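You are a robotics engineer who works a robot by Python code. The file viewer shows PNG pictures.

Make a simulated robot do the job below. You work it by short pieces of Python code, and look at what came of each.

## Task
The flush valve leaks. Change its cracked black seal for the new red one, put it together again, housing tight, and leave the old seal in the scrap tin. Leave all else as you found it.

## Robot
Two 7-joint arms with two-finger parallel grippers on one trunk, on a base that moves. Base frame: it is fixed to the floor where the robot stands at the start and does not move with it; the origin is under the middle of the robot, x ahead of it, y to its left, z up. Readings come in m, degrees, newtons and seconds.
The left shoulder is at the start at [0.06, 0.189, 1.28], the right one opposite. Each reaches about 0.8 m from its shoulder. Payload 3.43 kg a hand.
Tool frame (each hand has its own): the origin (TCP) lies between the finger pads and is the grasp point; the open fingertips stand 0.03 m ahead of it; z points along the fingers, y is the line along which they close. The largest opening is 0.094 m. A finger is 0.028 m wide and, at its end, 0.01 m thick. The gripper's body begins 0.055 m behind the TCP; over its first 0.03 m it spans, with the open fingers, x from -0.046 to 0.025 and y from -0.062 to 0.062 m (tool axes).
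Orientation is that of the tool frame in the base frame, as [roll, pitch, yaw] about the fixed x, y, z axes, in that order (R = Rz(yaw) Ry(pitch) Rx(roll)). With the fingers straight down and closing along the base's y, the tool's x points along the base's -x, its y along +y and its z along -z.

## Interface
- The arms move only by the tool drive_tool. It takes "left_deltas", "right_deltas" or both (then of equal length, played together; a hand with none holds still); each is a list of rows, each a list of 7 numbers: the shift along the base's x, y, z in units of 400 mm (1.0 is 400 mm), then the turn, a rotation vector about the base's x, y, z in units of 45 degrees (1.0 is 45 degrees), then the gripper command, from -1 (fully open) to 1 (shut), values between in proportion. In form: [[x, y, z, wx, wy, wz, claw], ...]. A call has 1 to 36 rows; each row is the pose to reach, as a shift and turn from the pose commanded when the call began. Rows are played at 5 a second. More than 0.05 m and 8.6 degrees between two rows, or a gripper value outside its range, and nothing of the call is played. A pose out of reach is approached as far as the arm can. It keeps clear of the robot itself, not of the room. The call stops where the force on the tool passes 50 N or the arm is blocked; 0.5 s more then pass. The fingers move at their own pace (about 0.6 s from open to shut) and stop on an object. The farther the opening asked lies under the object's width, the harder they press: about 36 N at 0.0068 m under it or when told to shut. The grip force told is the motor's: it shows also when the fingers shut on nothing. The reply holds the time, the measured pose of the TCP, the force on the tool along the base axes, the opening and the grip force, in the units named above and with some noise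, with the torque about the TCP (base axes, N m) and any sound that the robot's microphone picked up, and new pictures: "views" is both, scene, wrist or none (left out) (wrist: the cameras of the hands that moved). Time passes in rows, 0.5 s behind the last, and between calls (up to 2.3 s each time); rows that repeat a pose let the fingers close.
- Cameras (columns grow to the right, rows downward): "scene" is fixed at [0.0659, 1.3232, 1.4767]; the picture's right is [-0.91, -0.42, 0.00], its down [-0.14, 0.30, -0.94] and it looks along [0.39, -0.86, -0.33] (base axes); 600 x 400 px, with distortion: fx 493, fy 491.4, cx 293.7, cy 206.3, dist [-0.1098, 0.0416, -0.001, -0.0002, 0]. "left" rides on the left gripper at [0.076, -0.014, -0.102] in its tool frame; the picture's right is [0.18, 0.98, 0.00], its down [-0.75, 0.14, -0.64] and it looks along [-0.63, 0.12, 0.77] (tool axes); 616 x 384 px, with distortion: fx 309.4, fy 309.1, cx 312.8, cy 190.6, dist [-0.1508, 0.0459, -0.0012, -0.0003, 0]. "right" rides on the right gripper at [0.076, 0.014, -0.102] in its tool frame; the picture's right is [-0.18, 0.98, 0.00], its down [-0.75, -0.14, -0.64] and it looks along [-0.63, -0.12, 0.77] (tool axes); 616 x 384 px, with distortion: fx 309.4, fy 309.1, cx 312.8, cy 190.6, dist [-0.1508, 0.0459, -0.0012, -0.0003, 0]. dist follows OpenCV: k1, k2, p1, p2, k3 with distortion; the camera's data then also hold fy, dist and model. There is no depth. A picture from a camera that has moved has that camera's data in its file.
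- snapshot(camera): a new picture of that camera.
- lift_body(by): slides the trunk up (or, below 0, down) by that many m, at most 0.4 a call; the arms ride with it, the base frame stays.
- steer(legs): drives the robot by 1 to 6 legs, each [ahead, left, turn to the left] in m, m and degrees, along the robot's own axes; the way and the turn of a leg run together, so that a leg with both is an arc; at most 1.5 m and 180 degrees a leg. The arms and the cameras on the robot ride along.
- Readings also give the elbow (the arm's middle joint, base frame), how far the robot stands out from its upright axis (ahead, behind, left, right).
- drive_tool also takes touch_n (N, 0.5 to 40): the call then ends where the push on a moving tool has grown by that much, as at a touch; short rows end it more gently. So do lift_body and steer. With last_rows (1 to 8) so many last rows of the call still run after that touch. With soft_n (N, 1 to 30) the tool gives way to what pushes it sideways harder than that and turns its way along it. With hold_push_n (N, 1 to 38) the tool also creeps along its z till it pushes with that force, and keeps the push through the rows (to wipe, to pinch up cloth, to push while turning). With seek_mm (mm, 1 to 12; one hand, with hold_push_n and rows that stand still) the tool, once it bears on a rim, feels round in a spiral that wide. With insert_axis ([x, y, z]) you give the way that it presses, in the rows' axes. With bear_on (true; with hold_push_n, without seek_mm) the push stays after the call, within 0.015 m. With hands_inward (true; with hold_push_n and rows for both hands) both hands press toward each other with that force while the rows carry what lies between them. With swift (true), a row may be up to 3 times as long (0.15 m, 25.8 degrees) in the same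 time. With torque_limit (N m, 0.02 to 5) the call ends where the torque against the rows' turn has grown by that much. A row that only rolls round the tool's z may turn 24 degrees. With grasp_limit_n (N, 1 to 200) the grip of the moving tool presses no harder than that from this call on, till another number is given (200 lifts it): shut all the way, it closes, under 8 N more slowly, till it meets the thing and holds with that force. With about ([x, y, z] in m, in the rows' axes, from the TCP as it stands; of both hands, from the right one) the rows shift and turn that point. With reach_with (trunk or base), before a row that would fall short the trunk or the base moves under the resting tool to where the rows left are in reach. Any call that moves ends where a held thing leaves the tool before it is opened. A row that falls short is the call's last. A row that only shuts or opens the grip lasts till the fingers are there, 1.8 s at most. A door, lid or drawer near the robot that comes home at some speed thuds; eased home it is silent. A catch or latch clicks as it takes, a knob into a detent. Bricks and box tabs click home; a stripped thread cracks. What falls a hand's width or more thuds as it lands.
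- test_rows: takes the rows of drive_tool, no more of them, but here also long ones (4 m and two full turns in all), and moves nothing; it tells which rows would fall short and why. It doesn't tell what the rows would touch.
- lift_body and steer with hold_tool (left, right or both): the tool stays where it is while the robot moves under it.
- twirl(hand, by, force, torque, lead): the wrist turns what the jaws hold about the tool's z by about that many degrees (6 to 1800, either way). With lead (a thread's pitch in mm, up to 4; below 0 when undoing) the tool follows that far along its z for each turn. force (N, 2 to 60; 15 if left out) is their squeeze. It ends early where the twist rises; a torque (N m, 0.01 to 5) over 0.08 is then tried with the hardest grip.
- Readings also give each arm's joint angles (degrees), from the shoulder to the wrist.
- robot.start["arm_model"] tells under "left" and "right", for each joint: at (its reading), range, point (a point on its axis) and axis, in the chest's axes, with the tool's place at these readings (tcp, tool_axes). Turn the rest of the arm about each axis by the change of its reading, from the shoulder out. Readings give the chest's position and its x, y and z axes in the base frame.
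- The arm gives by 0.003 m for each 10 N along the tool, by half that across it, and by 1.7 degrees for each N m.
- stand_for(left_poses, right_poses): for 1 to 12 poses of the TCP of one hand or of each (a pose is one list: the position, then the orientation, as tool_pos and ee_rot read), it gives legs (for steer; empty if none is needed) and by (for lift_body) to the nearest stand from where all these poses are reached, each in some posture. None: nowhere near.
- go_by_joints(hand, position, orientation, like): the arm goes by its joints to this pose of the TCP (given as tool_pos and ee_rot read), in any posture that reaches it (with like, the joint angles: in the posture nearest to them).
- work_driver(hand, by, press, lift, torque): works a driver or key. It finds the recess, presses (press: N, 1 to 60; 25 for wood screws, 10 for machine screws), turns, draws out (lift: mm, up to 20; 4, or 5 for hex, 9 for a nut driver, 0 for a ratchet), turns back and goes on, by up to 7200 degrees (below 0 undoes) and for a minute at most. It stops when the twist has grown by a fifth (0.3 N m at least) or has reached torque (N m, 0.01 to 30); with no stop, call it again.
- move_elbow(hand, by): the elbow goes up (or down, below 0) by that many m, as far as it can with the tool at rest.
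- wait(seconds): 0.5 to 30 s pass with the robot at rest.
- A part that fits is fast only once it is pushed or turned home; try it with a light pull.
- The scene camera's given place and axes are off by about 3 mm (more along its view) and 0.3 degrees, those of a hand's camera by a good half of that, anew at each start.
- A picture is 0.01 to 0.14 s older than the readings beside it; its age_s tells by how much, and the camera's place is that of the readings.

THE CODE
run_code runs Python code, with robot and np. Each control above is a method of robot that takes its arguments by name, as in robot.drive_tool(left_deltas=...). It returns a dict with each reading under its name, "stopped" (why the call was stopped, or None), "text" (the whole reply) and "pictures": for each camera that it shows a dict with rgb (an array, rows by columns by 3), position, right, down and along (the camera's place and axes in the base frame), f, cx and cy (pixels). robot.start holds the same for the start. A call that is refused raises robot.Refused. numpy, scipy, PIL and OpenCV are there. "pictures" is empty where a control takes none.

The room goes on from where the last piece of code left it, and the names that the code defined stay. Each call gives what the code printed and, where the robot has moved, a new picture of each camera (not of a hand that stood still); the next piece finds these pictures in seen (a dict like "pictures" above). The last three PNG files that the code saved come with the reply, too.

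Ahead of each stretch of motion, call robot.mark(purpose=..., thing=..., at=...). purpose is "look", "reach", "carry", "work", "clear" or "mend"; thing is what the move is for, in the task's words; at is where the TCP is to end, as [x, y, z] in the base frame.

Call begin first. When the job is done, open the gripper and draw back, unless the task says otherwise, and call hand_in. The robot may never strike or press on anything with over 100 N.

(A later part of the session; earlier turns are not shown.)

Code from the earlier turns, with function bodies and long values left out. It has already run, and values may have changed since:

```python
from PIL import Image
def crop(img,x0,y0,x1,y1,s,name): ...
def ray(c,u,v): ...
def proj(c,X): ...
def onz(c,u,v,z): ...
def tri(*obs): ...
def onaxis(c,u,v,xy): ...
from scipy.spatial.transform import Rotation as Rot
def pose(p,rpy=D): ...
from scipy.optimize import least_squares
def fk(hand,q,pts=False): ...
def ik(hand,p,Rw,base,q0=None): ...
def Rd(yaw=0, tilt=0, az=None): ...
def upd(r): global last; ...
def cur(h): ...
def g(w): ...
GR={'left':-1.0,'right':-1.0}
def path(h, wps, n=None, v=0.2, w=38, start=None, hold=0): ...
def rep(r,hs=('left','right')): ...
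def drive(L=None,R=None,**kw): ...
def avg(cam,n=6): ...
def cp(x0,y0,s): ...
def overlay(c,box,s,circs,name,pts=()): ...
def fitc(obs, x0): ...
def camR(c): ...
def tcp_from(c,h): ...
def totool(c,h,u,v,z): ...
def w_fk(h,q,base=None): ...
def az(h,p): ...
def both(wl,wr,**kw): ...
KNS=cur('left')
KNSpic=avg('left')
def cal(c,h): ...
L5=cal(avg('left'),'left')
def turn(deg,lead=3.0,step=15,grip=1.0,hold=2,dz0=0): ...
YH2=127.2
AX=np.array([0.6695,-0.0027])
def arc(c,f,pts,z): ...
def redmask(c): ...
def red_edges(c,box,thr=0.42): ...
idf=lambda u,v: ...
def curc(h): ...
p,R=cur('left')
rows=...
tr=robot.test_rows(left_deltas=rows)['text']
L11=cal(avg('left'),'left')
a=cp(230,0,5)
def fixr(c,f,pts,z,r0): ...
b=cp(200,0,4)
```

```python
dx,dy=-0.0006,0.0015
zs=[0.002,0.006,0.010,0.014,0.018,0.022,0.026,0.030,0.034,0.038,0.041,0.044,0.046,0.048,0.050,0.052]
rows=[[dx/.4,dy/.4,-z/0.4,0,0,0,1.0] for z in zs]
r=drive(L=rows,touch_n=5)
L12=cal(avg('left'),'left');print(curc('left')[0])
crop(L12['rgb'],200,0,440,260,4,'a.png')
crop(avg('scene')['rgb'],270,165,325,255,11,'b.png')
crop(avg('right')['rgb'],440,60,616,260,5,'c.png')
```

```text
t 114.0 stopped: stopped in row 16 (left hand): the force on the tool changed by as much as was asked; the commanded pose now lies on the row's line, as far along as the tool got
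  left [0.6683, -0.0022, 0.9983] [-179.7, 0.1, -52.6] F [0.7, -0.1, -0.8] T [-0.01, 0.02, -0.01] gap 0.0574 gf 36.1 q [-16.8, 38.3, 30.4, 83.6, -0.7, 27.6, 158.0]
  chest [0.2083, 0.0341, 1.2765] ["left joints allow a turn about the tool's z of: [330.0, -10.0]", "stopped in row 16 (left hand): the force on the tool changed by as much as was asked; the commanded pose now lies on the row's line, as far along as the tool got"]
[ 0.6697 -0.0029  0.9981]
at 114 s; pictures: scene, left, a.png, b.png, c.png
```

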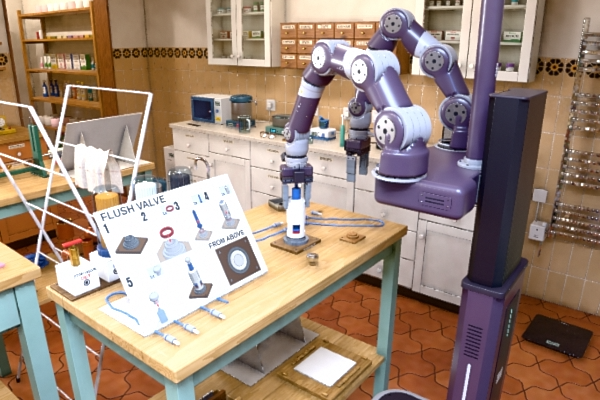

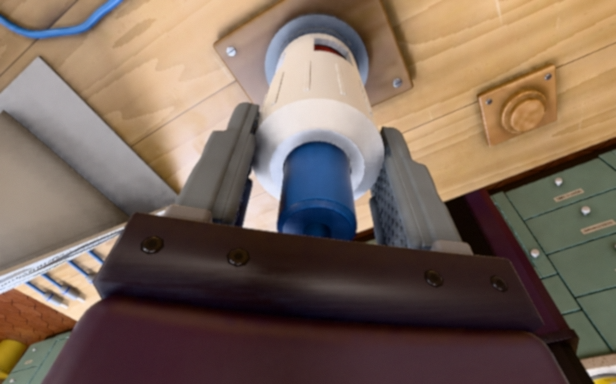

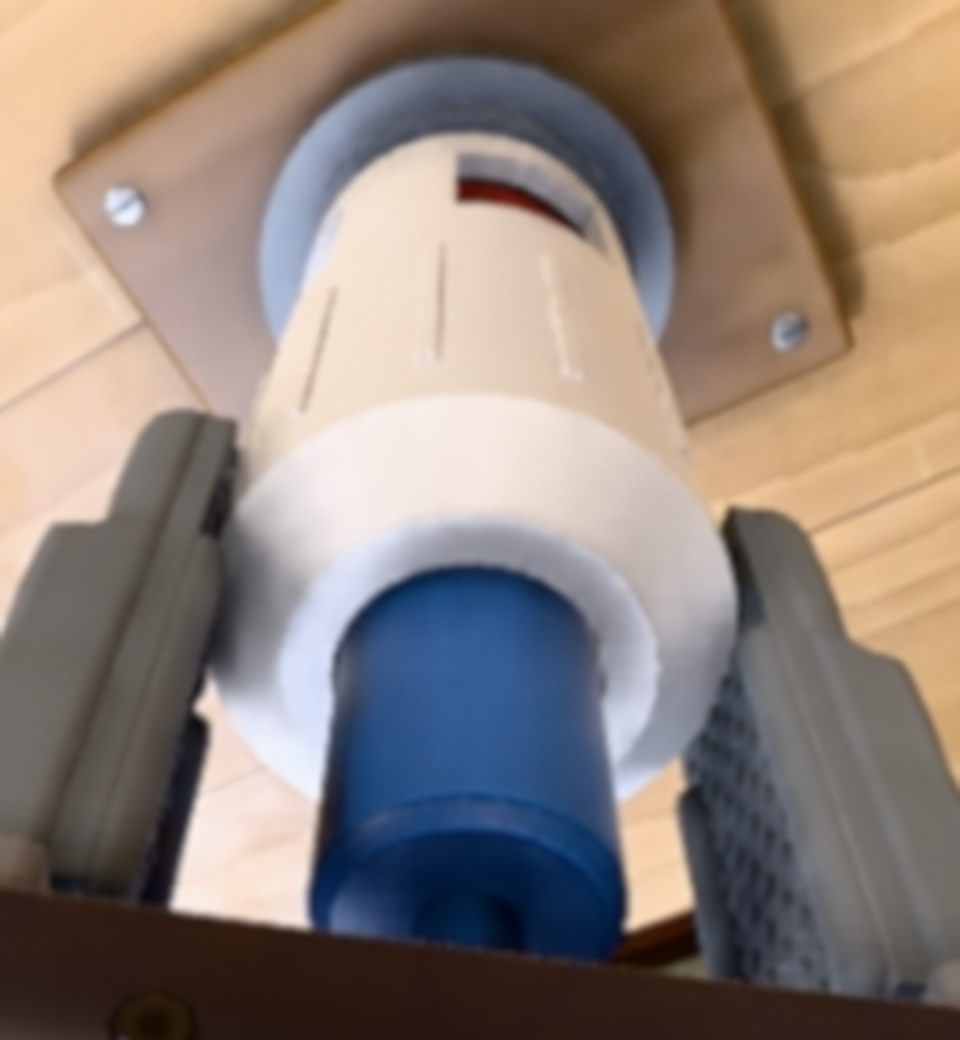

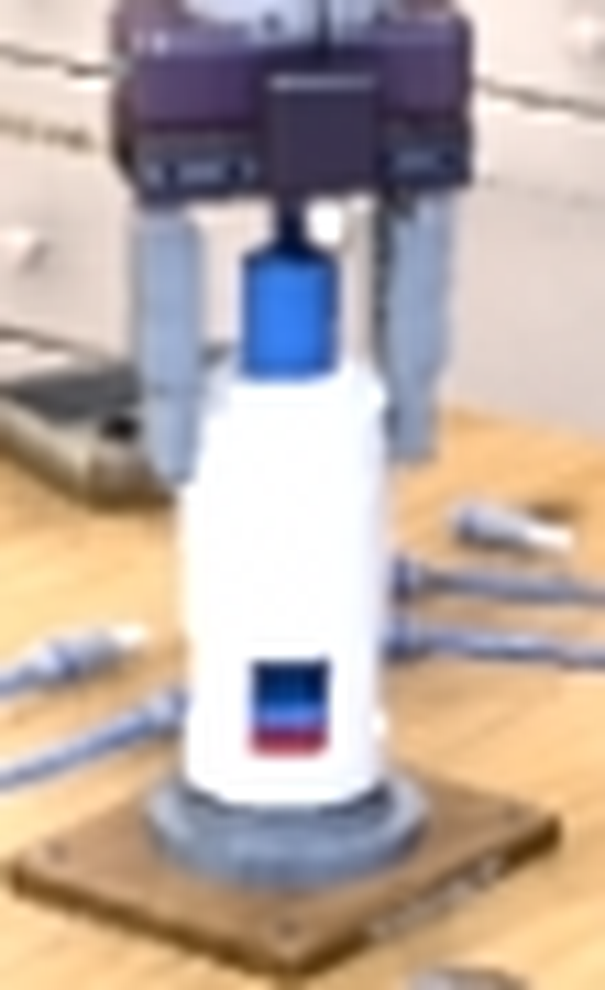

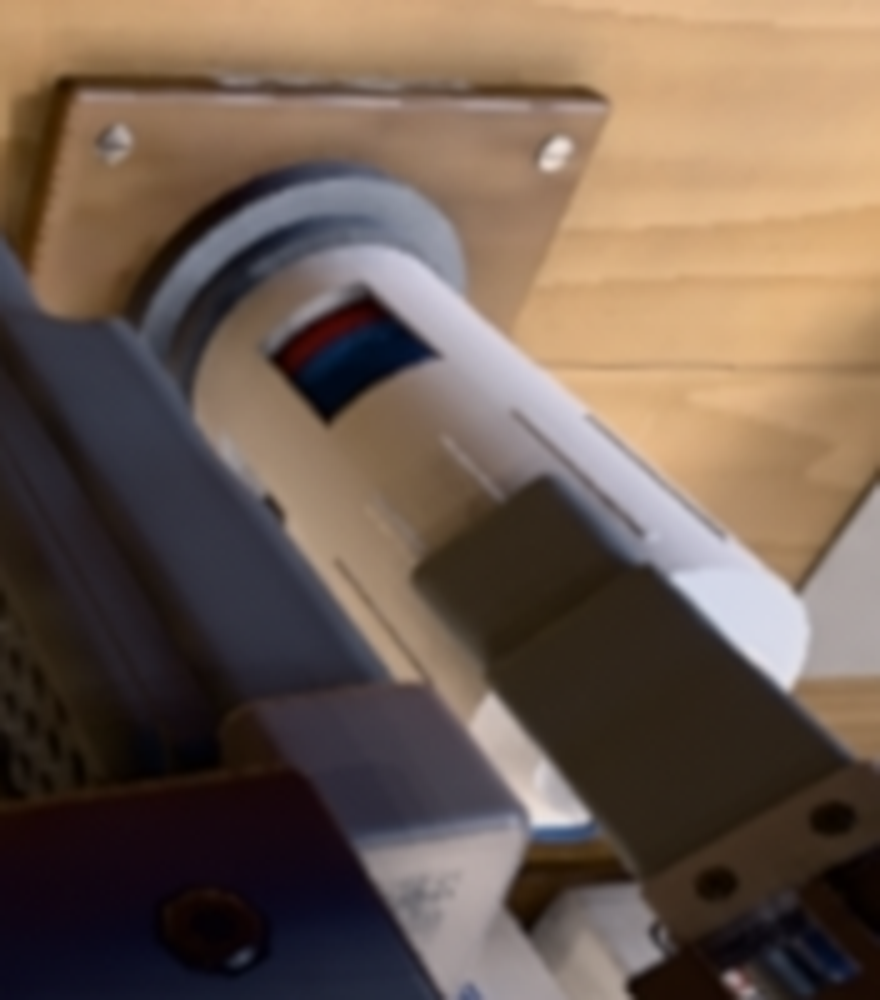

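```python
robot.mark(purpose='work',thing='flush valve housing',at=[0.6695,-0.0025,0.995])
angs=np.cumsum([2,4]+[6]*24)
rows=[[0,0,0,0,0,-x/45,1.0] for x in angs]
r=drive(L=rows,hold_push_n=5,torque_limit=0.6)
print(curc('left')[0])
crop(avg('left')['rgb'],200,0,440,260,4,'a.png')
crop(avg('right')['rgb'],440,60,616,260,5,'c.png')
```

```text
t 118.1 stopped: stopped in row 18 (left hand): the torque grew by the amount asked; the commanded pose is now the measured one
  left [0.6695, -0.0028, 0.9952] [-180.0, -0.1, -143.7] F [-2.4, 0.6, 0.2] T [0.11, 0.04, -0.22] gap 0.0577 gf 35.9 q [-16.7, 38.9, 30.4, 82.9, -0.1, 27.6, 66.3]
  chest [0.2076, 0.0342, 1.2764] ["left joints allow a turn about the tool's z of: [230.0, -100.0]", 'stopped in row 18 (left hand): the torque grew by the amount asked; the commanded pose is now the measured one']
[ 0.6707 -0.0041  0.9939]
at 118 s; pictures: scene, left, a.png, c.png
```

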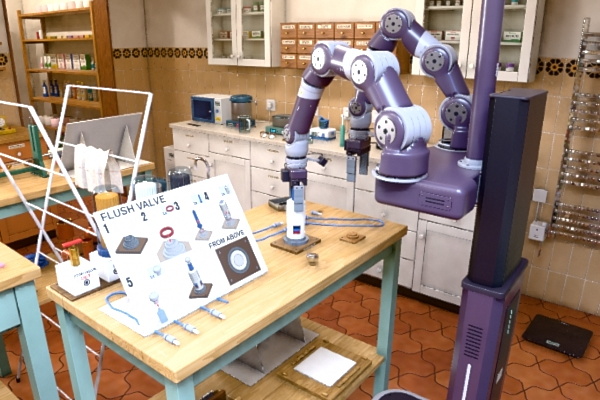

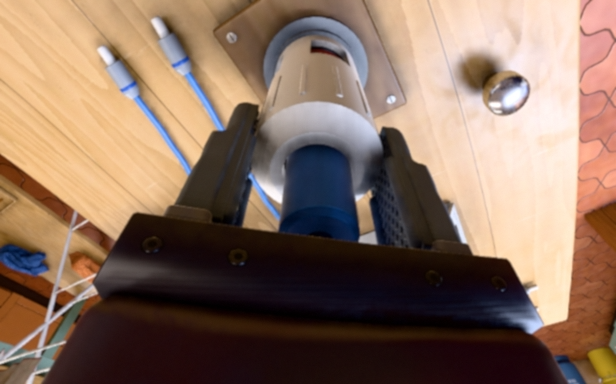

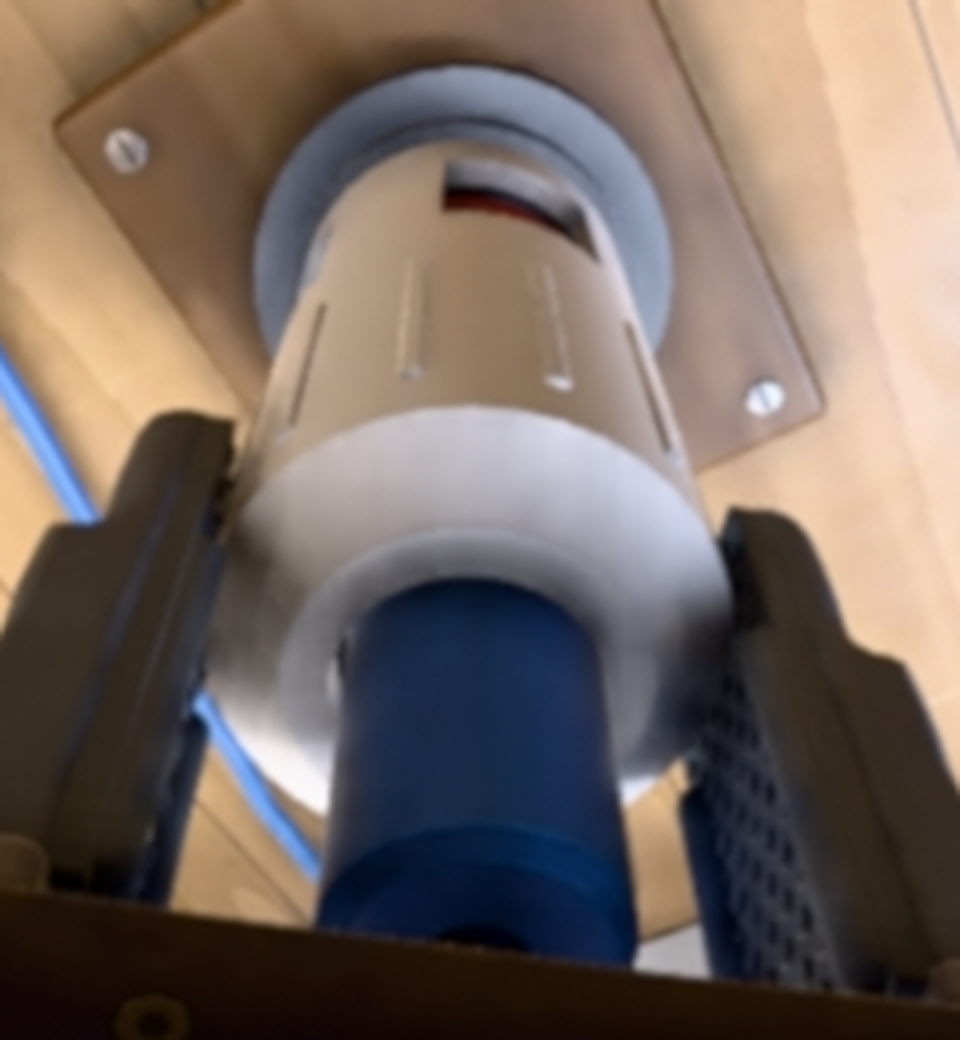

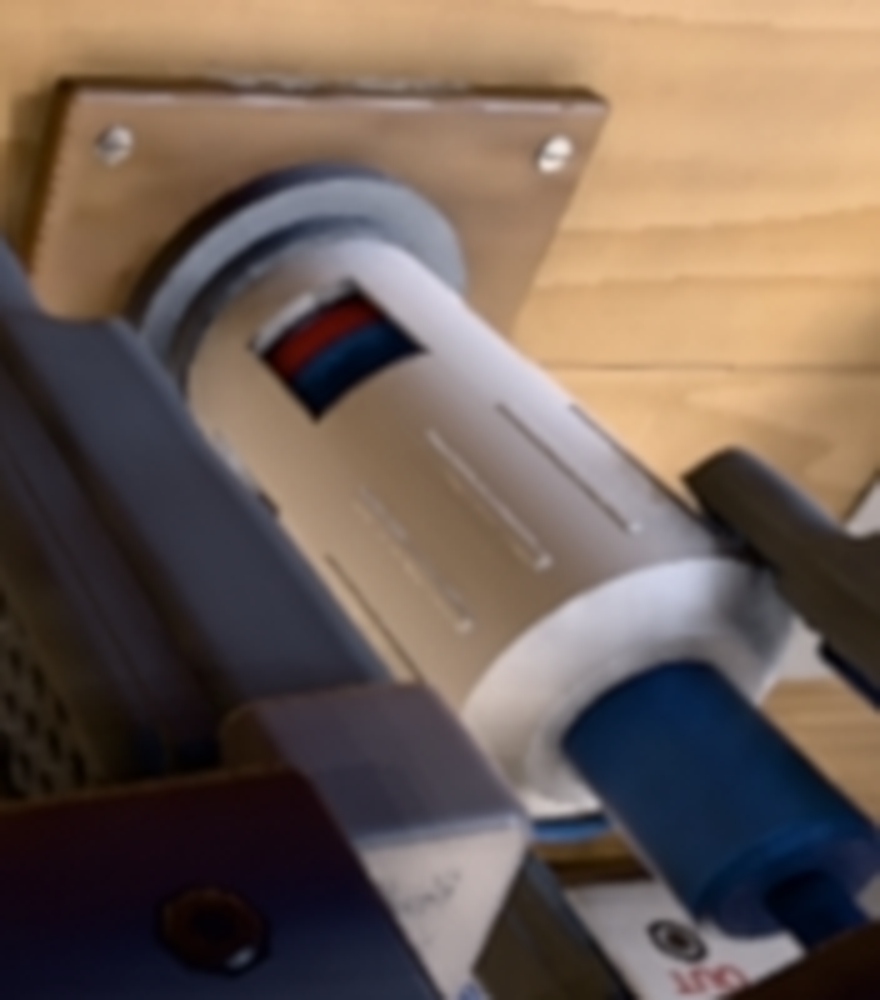

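```python
Ra=avg('right')
rows=[[0,0,0,0,0,-x/45,1.0] for x in (1.5,3,4.5,6,7.5,7.5,7.5)]
r=drive(L=rows,torque_limit=1.3)
Rb_=avg('right')
im=np.hstack([Ra['rgb'][90:200,465:590],Rb_['rgb'][90:200,465:590]])
Image.fromarray(im).resize((im.shape[1]*5,im.shape[0]*5),Image.LANCZOS).save('a.png')
crop(avg('left')['rgb'],200,0,440,260,4,'b.png')
```

```text
t 120.4 stopped: None
  left [0.6706, -0.0031, 0.995] [-179.8, 0.1, -150.7] F [1.3, -0.2, -0.5] T [-0.04, 0.02, 0.93] gap 0.0583 gf 35.9 q [-16.6, 38.8, 30.5, 83.0, 0.0, 27.4, 59.2]
  chest [0.2082, 0.0339, 1.2765] ["left joints allow a turn about the tool's z of: [230.0, -110.0]"]
at 120 s; pictures: scene, left, a.png, b.png
```

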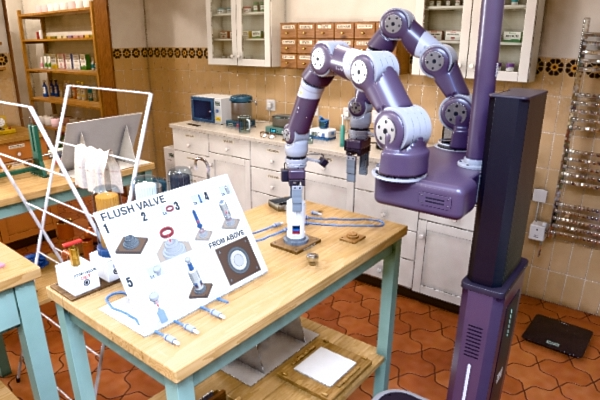

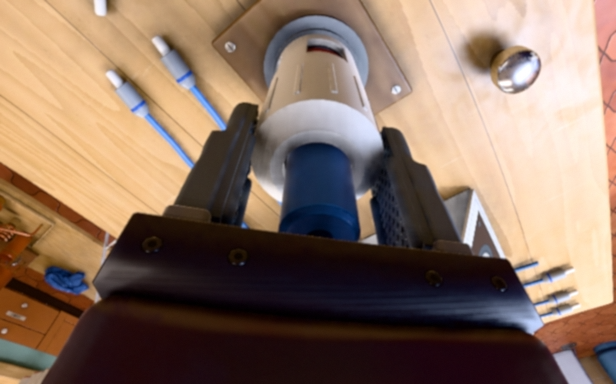

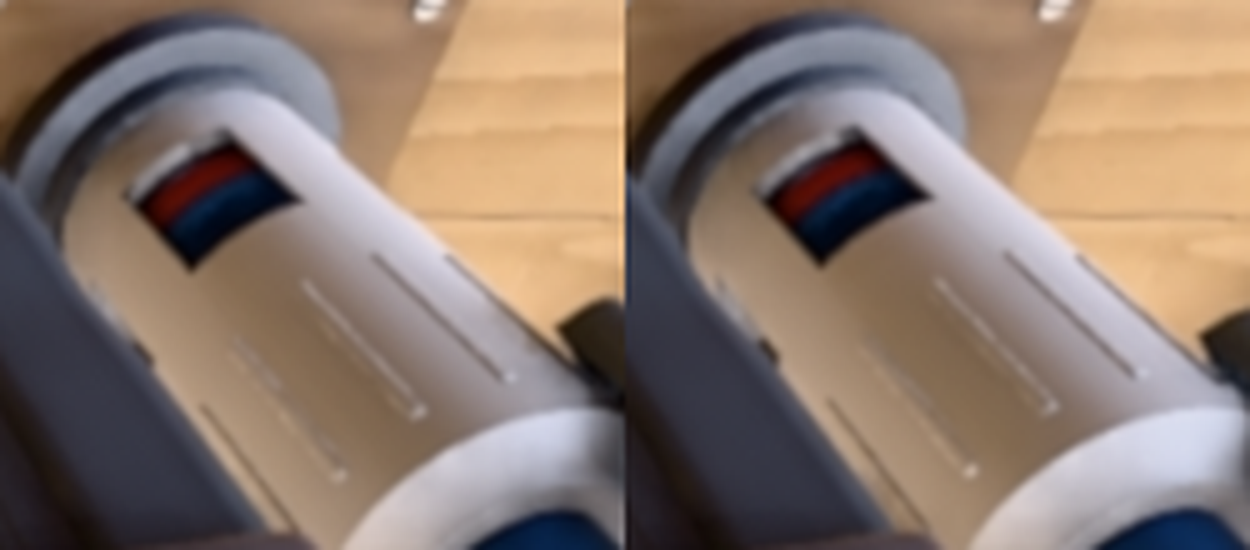

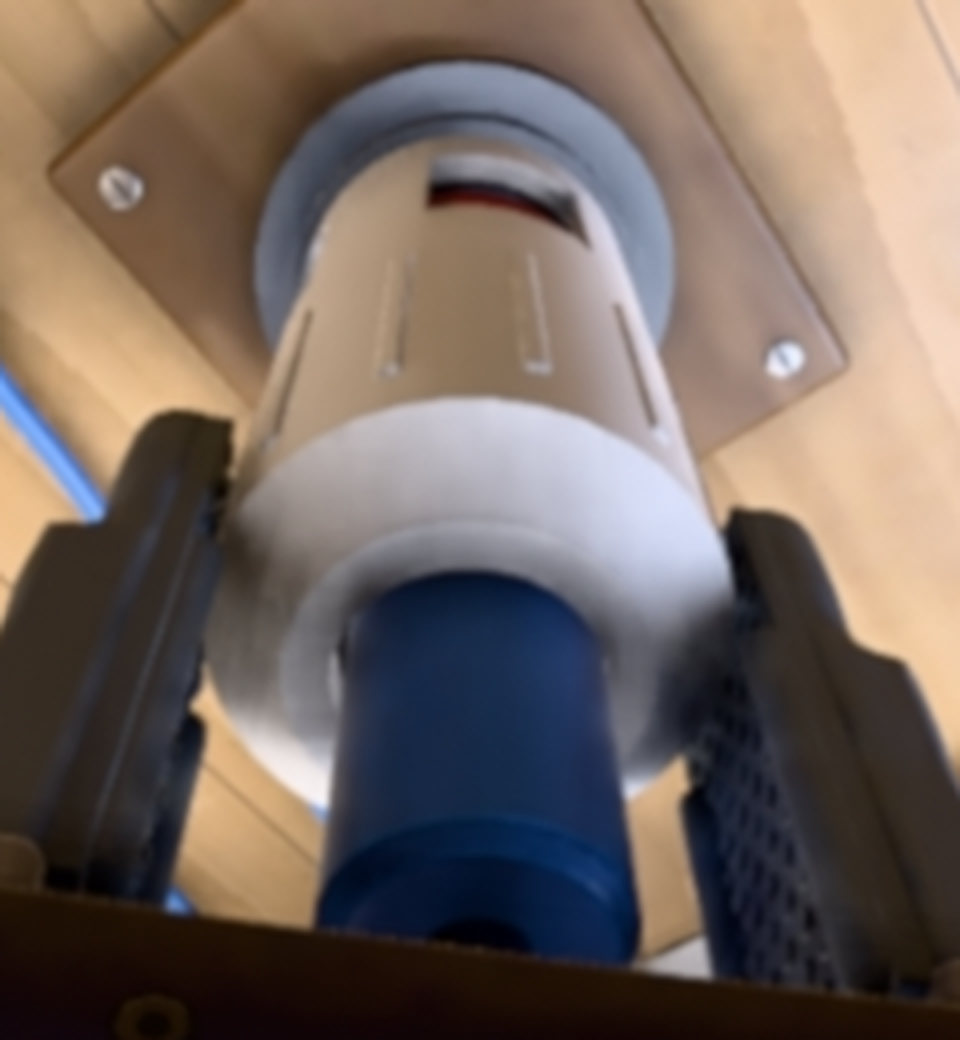

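```python
rows=[[0,0,z/0.4,0,0,0,1.0] for z in (0.0025,0.005,0.005,0.005)]
r=drive(L=rows)
Rc=avg('right')
im=np.hstack([Rb_['rgb'][90:200,465:590],Rc['rgb'][90:200,465:590]])
Image.fromarray(im).resize((im.shape[1]*5,im.shape[0]*5),Image.LANCZOS).save('a.png')
```

```text
t 121.3 stopped: None
  left [0.6707, -0.0031, 0.9951] [180.0, 0.0, -150.8] F [1.0, -0.4, -15.7] T [0.01, -0.01, 0.76] gap 0.0581 gf 35.8 q [-16.7, 38.5, 30.6, 83.3, -0.1, 27.4, 59.1]
  chest [0.2096, 0.0343, 1.2766] ["left joints allow a turn about the tool's z of: [230.0, -110.0]"]
at 121 s; pictures: scene, a.png
```

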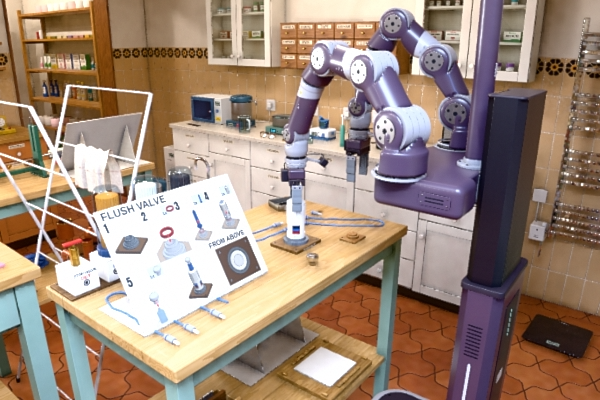

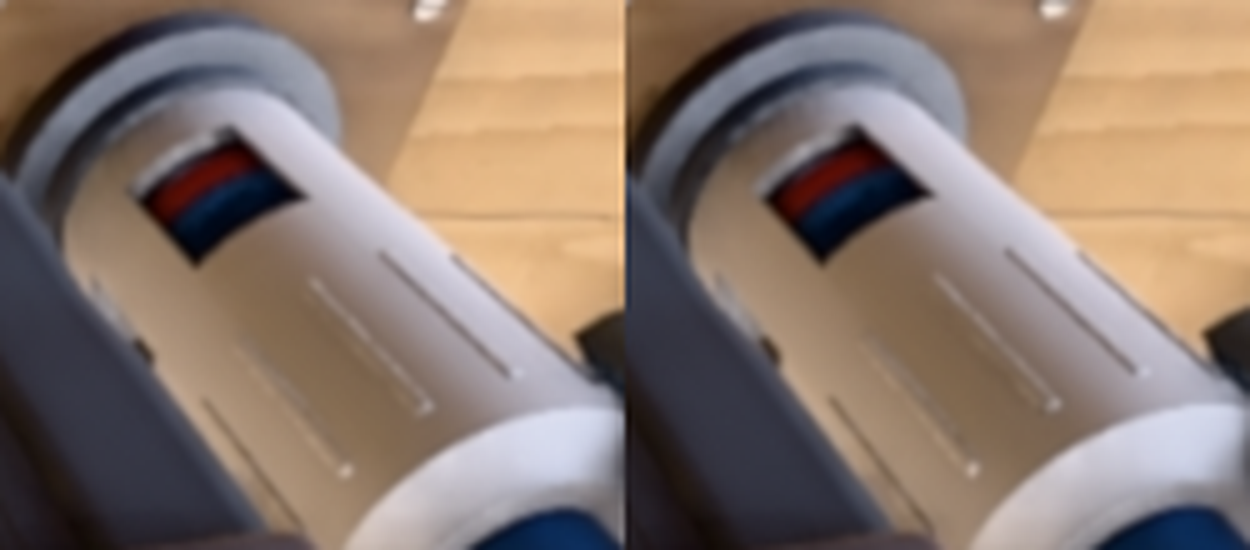

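```python
robot.mark(purpose='clear',thing='flush valve housing',at=[0.67,-0.003,1.088])
YK2=29.0
z0=-0.0045/.4
rows0=[[0,0,z0,0,0,1/45,1.0],[0,0,z0,0,0,1/45,g(0.078)]]
p,R=cur('left');GR['left']=g(0.078)
kp=tcp_from(KNSpic,'left')[0];print(kp,KNS[0])
kp=(kp+KNS[0])/2
rows=path('left',[(p+[0,0,0.06],None,None),(p+[-0.003,0.004,0.094],None,None),([0.625,0.05,1.085],None,g(0.065)),([kp[0]+0.004,kp[1]-0.004,0.99],Rd(YK2),None),([kp[0],kp[1],0.915],Rd(YK2),g(0.056))],v=0.16)
rows=rows0+[[x[0],x[1],x[2]+z0,x[3],x[4],x[5]+1/45,x[6]] for x in rows]
tr=robot.test_rows(left_deltas=rows)['text'];print(len(rows),tr)
print((np.array(rows)[:,:3]*.4+p+[0,0,0.0045])[3:11])
```

```text
[0.5638 0.1142 0.8793] [0.5635 0.1152 0.8779]
15 every row is in reach
[[ 0.6707 -0.0031  1.0227]
 [ 0.6707 -0.0031  1.0553]
 [ 0.6677  0.0009  1.0891]
 [ 0.648   0.024   1.0878]
 [ 0.6229  0.0523  1.0845]
 [ 0.603   0.0738  1.0692]
 [ 0.5844  0.0934  1.041 ]
 [ 0.5712  0.1071  1.0078]]
at 121 s; pictures: scene
```

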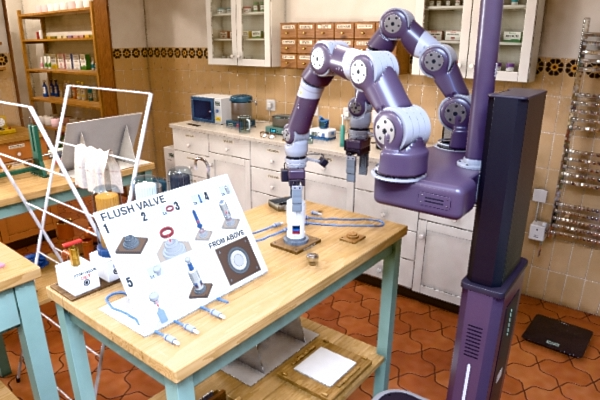

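```python
robot.mark(purpose='reach',thing='flush valve knob',at=[kp[0],kp[1],0.878])
r=drive(L=rows)
L13=cal(avg('left'),'left');KNc=cal(KNSpic,'left');print(curc('left')[0])
overlay(L13,(240,40,390,210),6,[(kp[0],kp[1],0.863,0.0175)],'a.png');
overlay(KNc,(240,60,390,230),6,[(kp[0],kp[1],0.863,0.0175)],'b.png');
crop(avg('right')['rgb'],440,60,616,280,4,'c.png')
```

```text
t 125.2 stopped: None
  left [0.5646, 0.1132, 0.9151] [-179.8, 0.0, -149.8] F [0.6, -0.1, 0.1] T [-0.02, -0.07, 0.03] gap 0.0563 gf 0.0 q [-6.4, 37.1, 44.3, 103.1, -0.6, -4.8, 50.3]
  chest [0.2066, 0.0346, 1.2771] ["left joints allow a turn about the tool's z of: [360.0, -280.0]"]
[0.564  0.1145 0.9131]
at 125 s; pictures: scene, left, a.png, b.png, c.png
```

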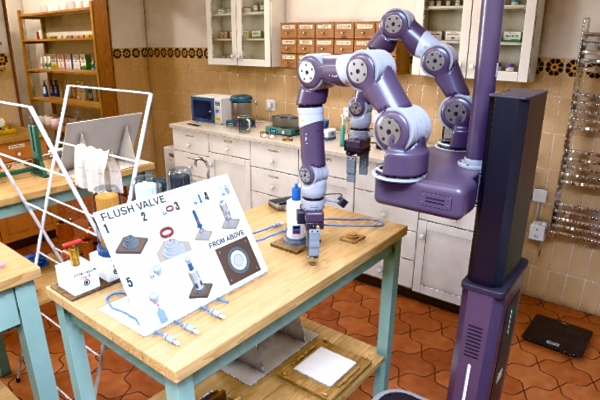

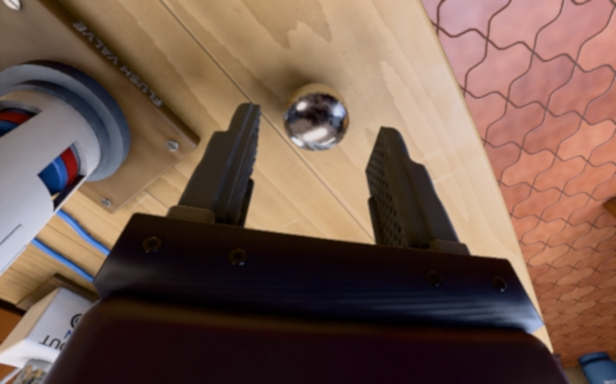

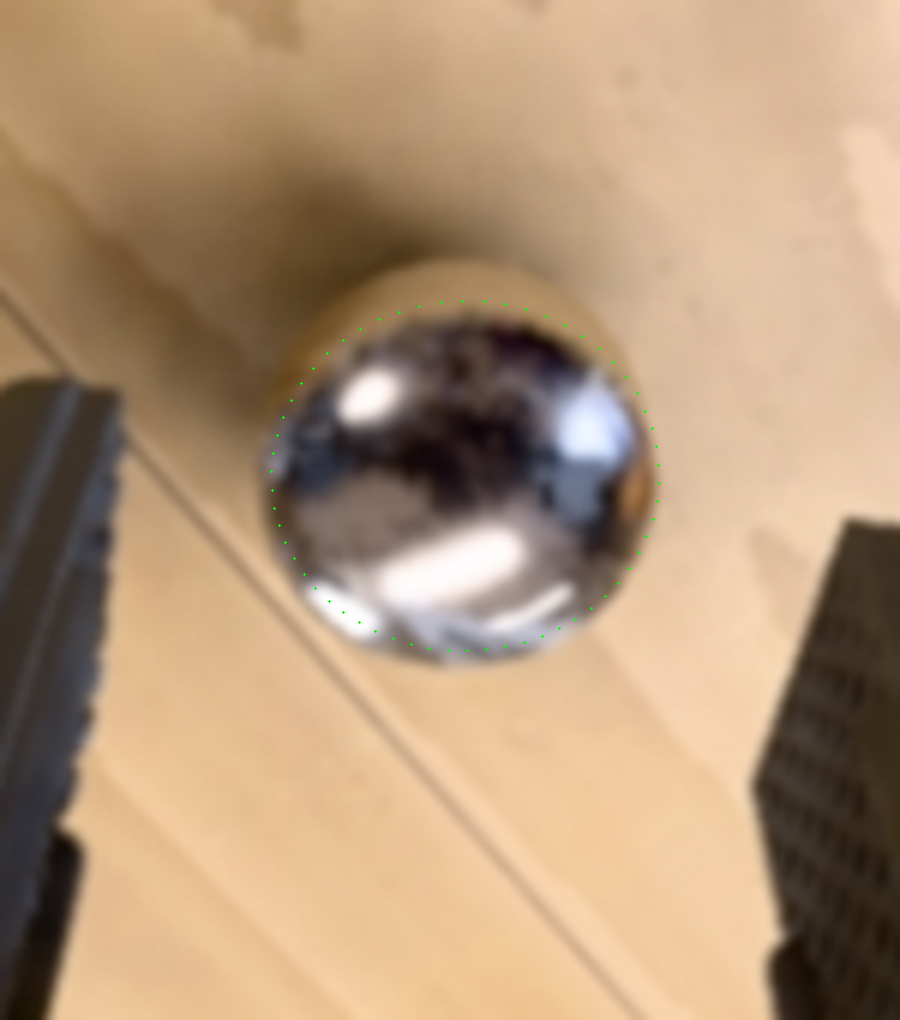

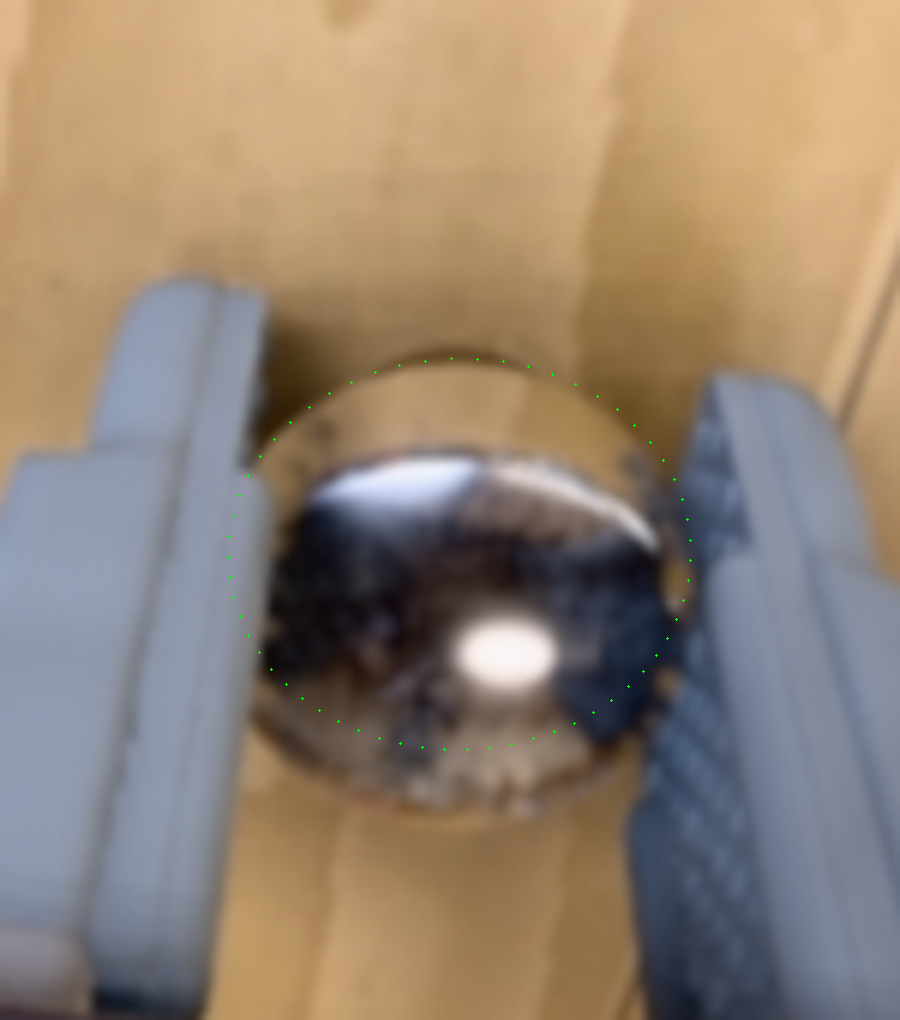

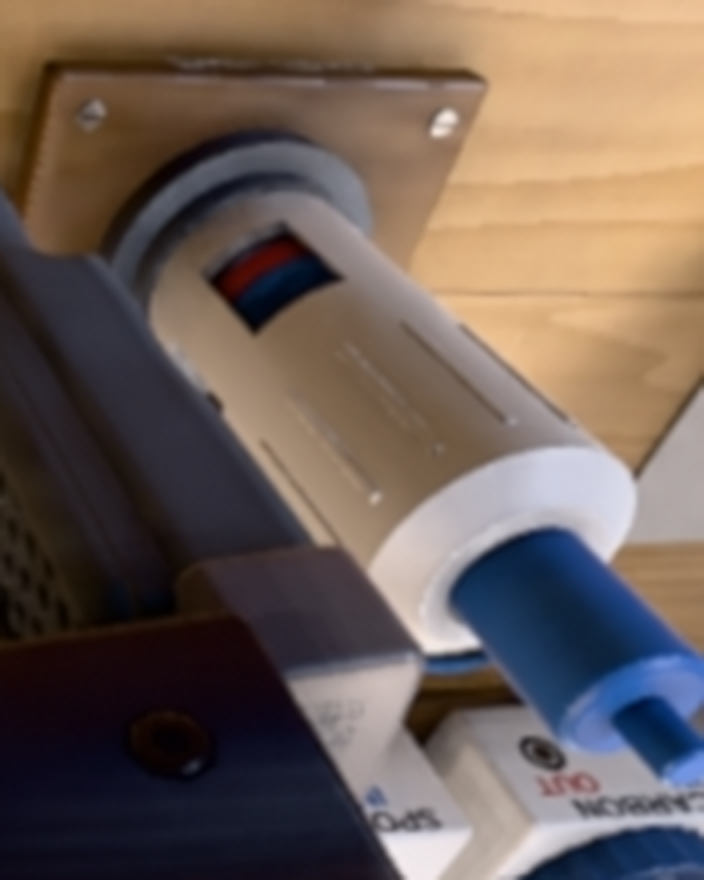

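```python
st=curc('left');st=((st[0]+cur('left')[0])/2,st[1])
rows=path('left',[([0.563,0.1135,0.8775],Rd(YK2),g(0.05))],v=0.06,start=st)
rows+=[rows[-1][:6]+[1.0]]*3
r=drive(L=rows)
L14=cal(avg('left'),'left');KG=(curc('left')[0]+cur('left')[0])/2;print(KG)
crop(L14['rgb'],240,60,390,230,6,'a.png')
```

```text
t 127.3 stopped: None
  left [0.5627, 0.114, 0.8781] [-179.9, 0.1, -151.2] F [-0.1, 0.4, -0.3] T [-0.02, 0.01, -0.02] gap 0.034 gf 36.0 q [-6.7, 43.8, 46.1, 97.4, 0.3, -7.6, 48.4]
  chest [0.2065, 0.0345, 1.2771] ["left joints allow a turn about the tool's z of: [360.0, -120.0]"]
[0.562  0.1142 0.8785]
at 127 s; pictures: scene, left, a.png
```

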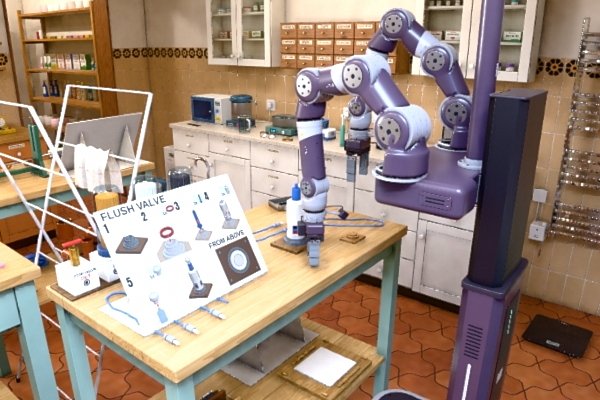

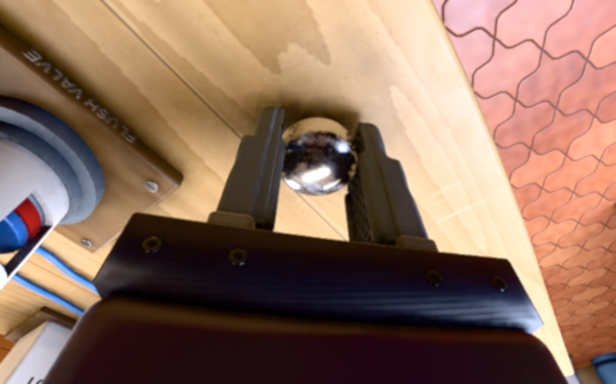

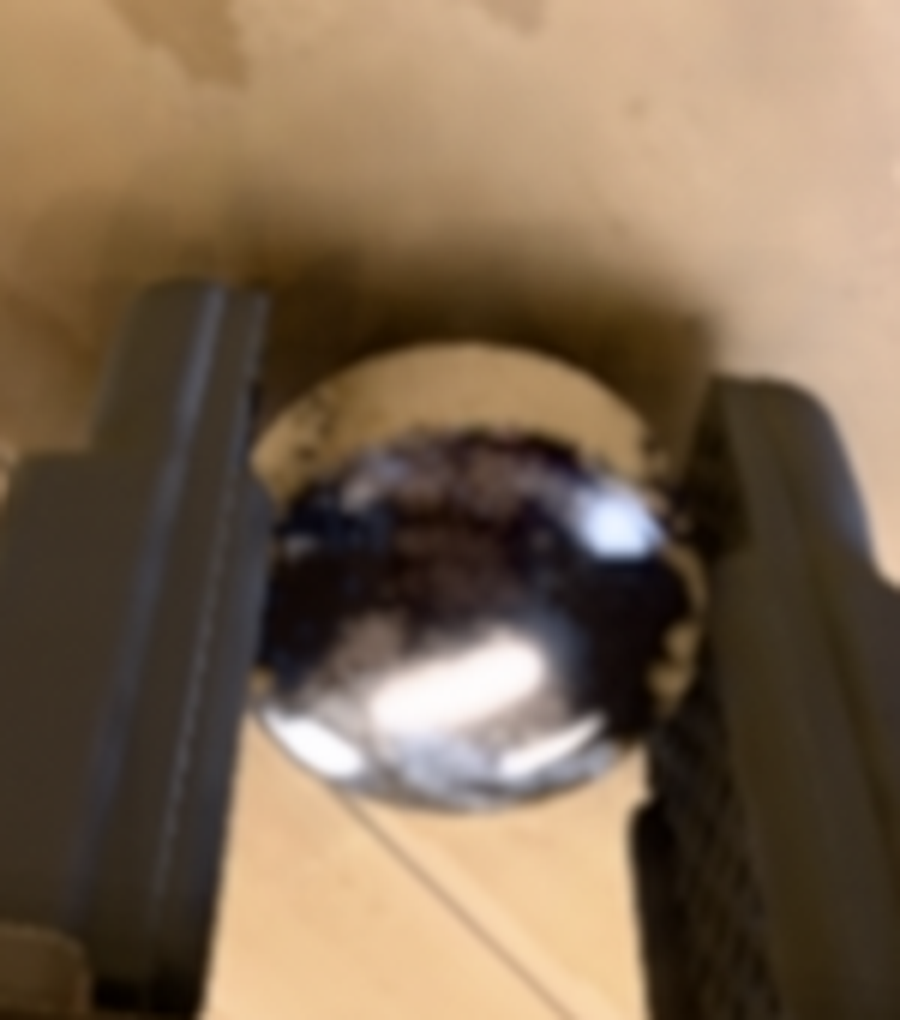

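```python
robot.mark(purpose='carry',thing='flush valve knob',at=[0.6695,-0.0027,1.071])
p,R=cur('left')
rows=path('left',[(p+[0,0,0.06],None,None),([0.59,0.085,1.06],Rd(YK2),None),([0.645,0.025,1.115],None,None),([0.668,-0.0015,1.11],None,None),([0.669,-0.0027,1.098],Rd(YK2),None)],v=0.14,hold=1)
tr=robot.test_rows(left_deltas=rows)['text'];print(len(rows),tr)
r=drive(L=rows)
L15=cal(avg('left'),'left');print(curc('left')[0])
overlay(L15,(240,20,390,220),6,[(AX[0],AX[1],1.029,0.014),(AX[0],AX[1],1.0435,0.005),(AX[0],AX[1],0.98,0.029)],'a.png');
crop(avg('scene')['rgb'],275,150,320,205,18,'b.png')
```

```text
15 every row is in reach
t 130.7 stopped: None
  left [0.6674, -0.0037, 1.099] [-179.9, 0.1, -151.2] F [-0.1, 0.5, -0.2] T [-0.01, 0.0, 0.0] gap 0.034 gf 36.4 q [-16.9, 28.9, 19.2, 93.2, -0.1, 38.3, 59.0]
  chest [0.2066, 0.0339, 1.2751] ["left joints allow a turn about the tool's z of: [230.0, -110.0]"]
[ 0.668  -0.0036  1.0983]
at 131 s; pictures: scene, left, a.png, b.png
```

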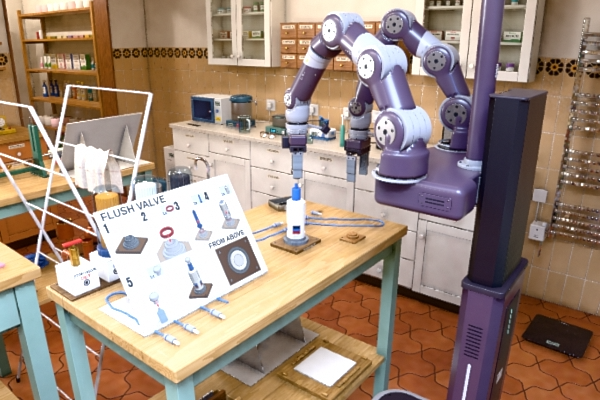

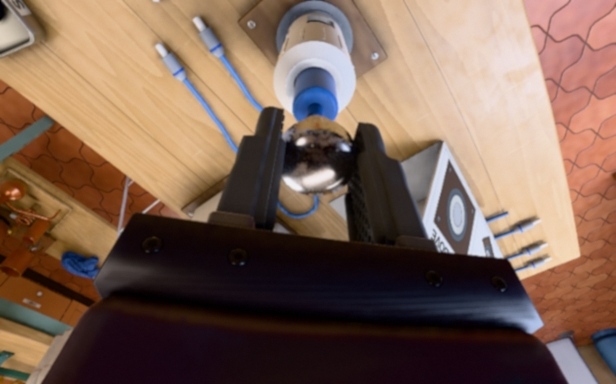

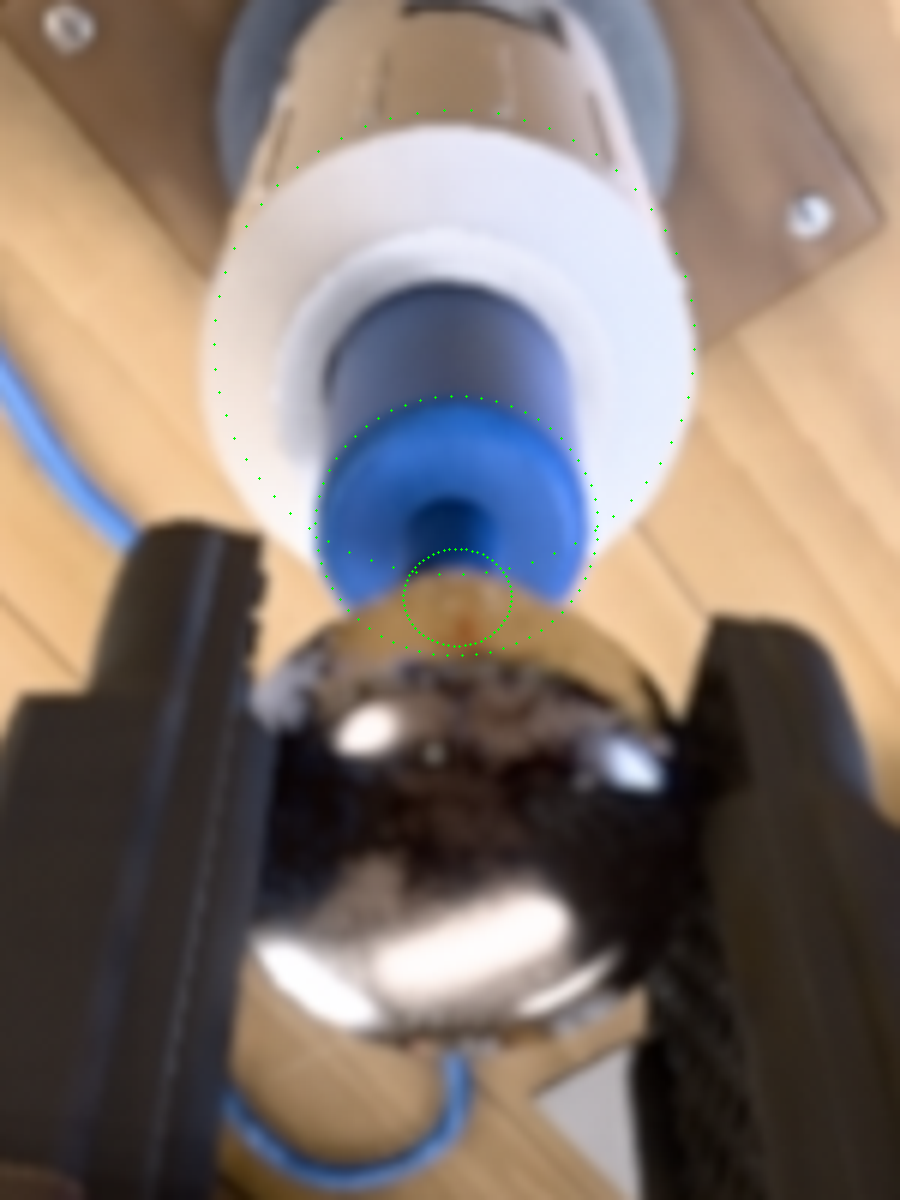

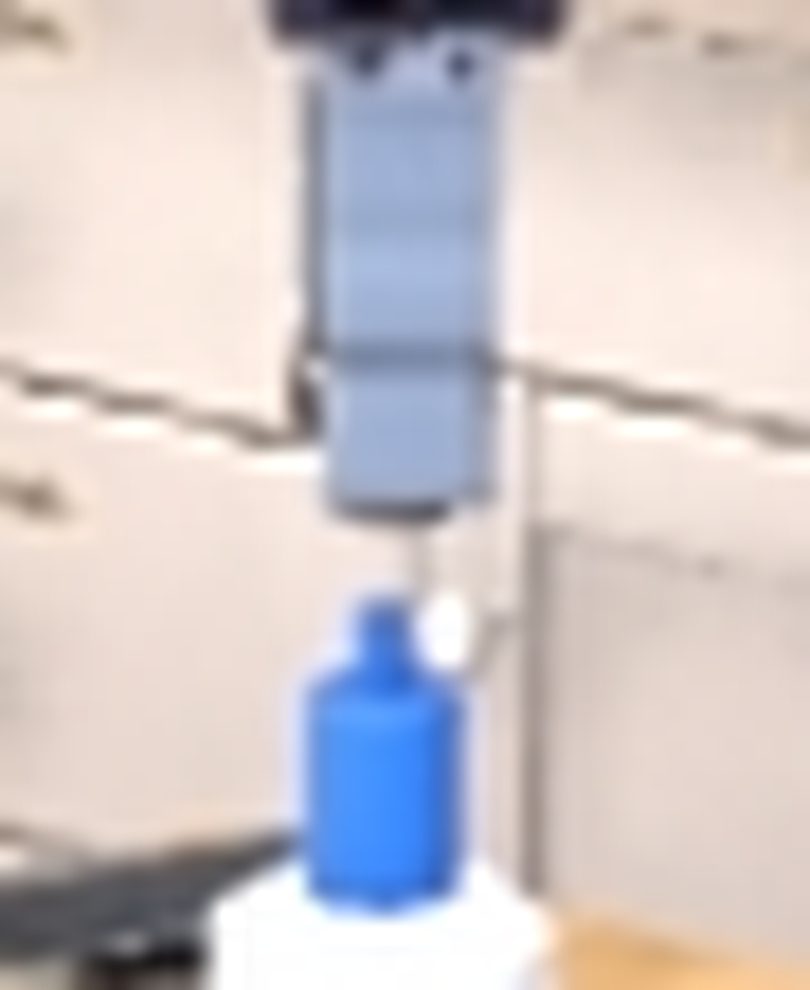

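```python
im=np.hstack([x['rgb'][95:205,270:365] for x in (KNc,L14,L15)])
Image.fromarray(im).resize((im.shape[1]*5,im.shape[0]*5),Image.BICUBIC).save('a.png')
a=cp(240,20,6);b=cp(200,0,4)
tube=[(318,520),(589,520),(452,402),(355,438),(552,440),(335,590),(575,590)]
print('tube now',arc(L15,a,tube,1.0285),'pinbase',onz(L15,*a(451,545),1.030))
# reference: the same rim when the knob sat on it, in the tool frame
def tl(c,u,v,z):
    p,e=tcp_from(c,'left');R=Rot.from_euler('xyz',e,degrees=True).as_matrix();o,d=ray(c,u,v);o=R.T@(o-p);d=R.T@d;return o+d*(z-o[2])/d[2]
def fit_t(pts,f,z,r0=None):
    X=np.array([tl(L15,*f(*p),z)[:2] for p in pts])
    if r0: return least_squares(lambda q:np.linalg.norm(X-q,axis=1)-r0,[0,0]).x
    return least_squares(lambda q:np.linalg.norm(X-q[:2],axis=1)-q[2],[0,0,.014]).x
for dz in (-0.002,0,0.002):
    print(dz,'ref',fit_t([(462,428),(400,445),(525,447),(368,487),(560,490)],b,0.0421+dz,0.0137),'now',fit_t(tube,a,0.0702+dz))
print('knob then',tl(L15,317.5,158.8,0.013),'now',tl(L15,317,155.8,0.013))
```

```text
tube now (array([ 0.67  , -0.0027,  0.0136]), np.float64(0.0002)) pinbase [ 0.6706 -0.0025  1.03  ]
-0.002 ref [-0.001   0.0016] now [-0.0011  0.0019  0.0135]
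0 ref [-0.0018  0.0018] now [-0.002   0.002   0.0137]
0.002 ref [-0.0027  0.002 ] now [-0.0029  0.0022  0.0138]
knob then [0.0002 0.0023 0.013 ] now [0.0017 0.0018 0.013 ]
at 131 s; pictures: a.png
```

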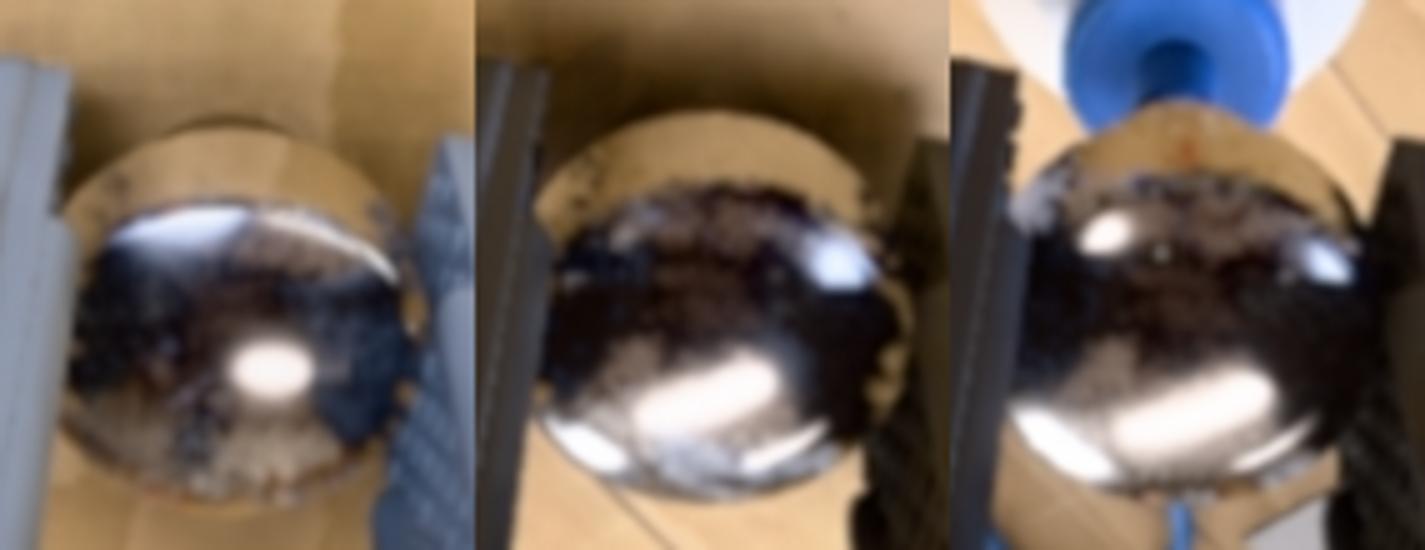

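```python
dx,dy=0.0013,0.0008
zs=[0.002,0.006,0.010,0.013,0.016,0.019,0.022,0.025,0.027,0.029,0.031,0.033]
rows=[[dx/.4,dy/.4,-z/0.4,0,0,0,1.0] for z in zs]
r=drive(L=rows,touch_n=6)
L16=cal(avg('left'),'left');print(curc('left')[0])
crop(L16['rgb'],200,0,440,230,4,'a.png')
crop(avg('scene')['rgb'],275,150,320,205,18,'b.png')
crop(avg('right')['rgb'],540,180,616,290,8,'c.png')
```

```text
t 133.7 stopped: stopped in row 12 (left hand): the force on the tool changed by as much as was asked; the commanded pose now lies on the row's line, as far along as the tool got
  left [0.669, -0.0036, 1.0688] [-179.8, 0.1, -151.2] F [0.5, -1.5, 0.4] T [-0.05, 0.0, -0.02] gap 0.034 gf 35.7 q [-16.5, 32.1, 20.8, 92.0, 0.1, 34.8, 58.5]
  chest [0.2065, 0.0337, 1.275] ["left joints allow a turn about the tool's z of: [230.0, -110.0]", 'heard: snap', "stopped in row 12 (left hand): the force on the tool changed by as much as was asked; the commanded pose now lies on the row's line, as far along as the tool got"]
[ 0.6693 -0.0012  1.0693]
at 134 s; pictures: scene, left, a.png, b.png, c.png
```

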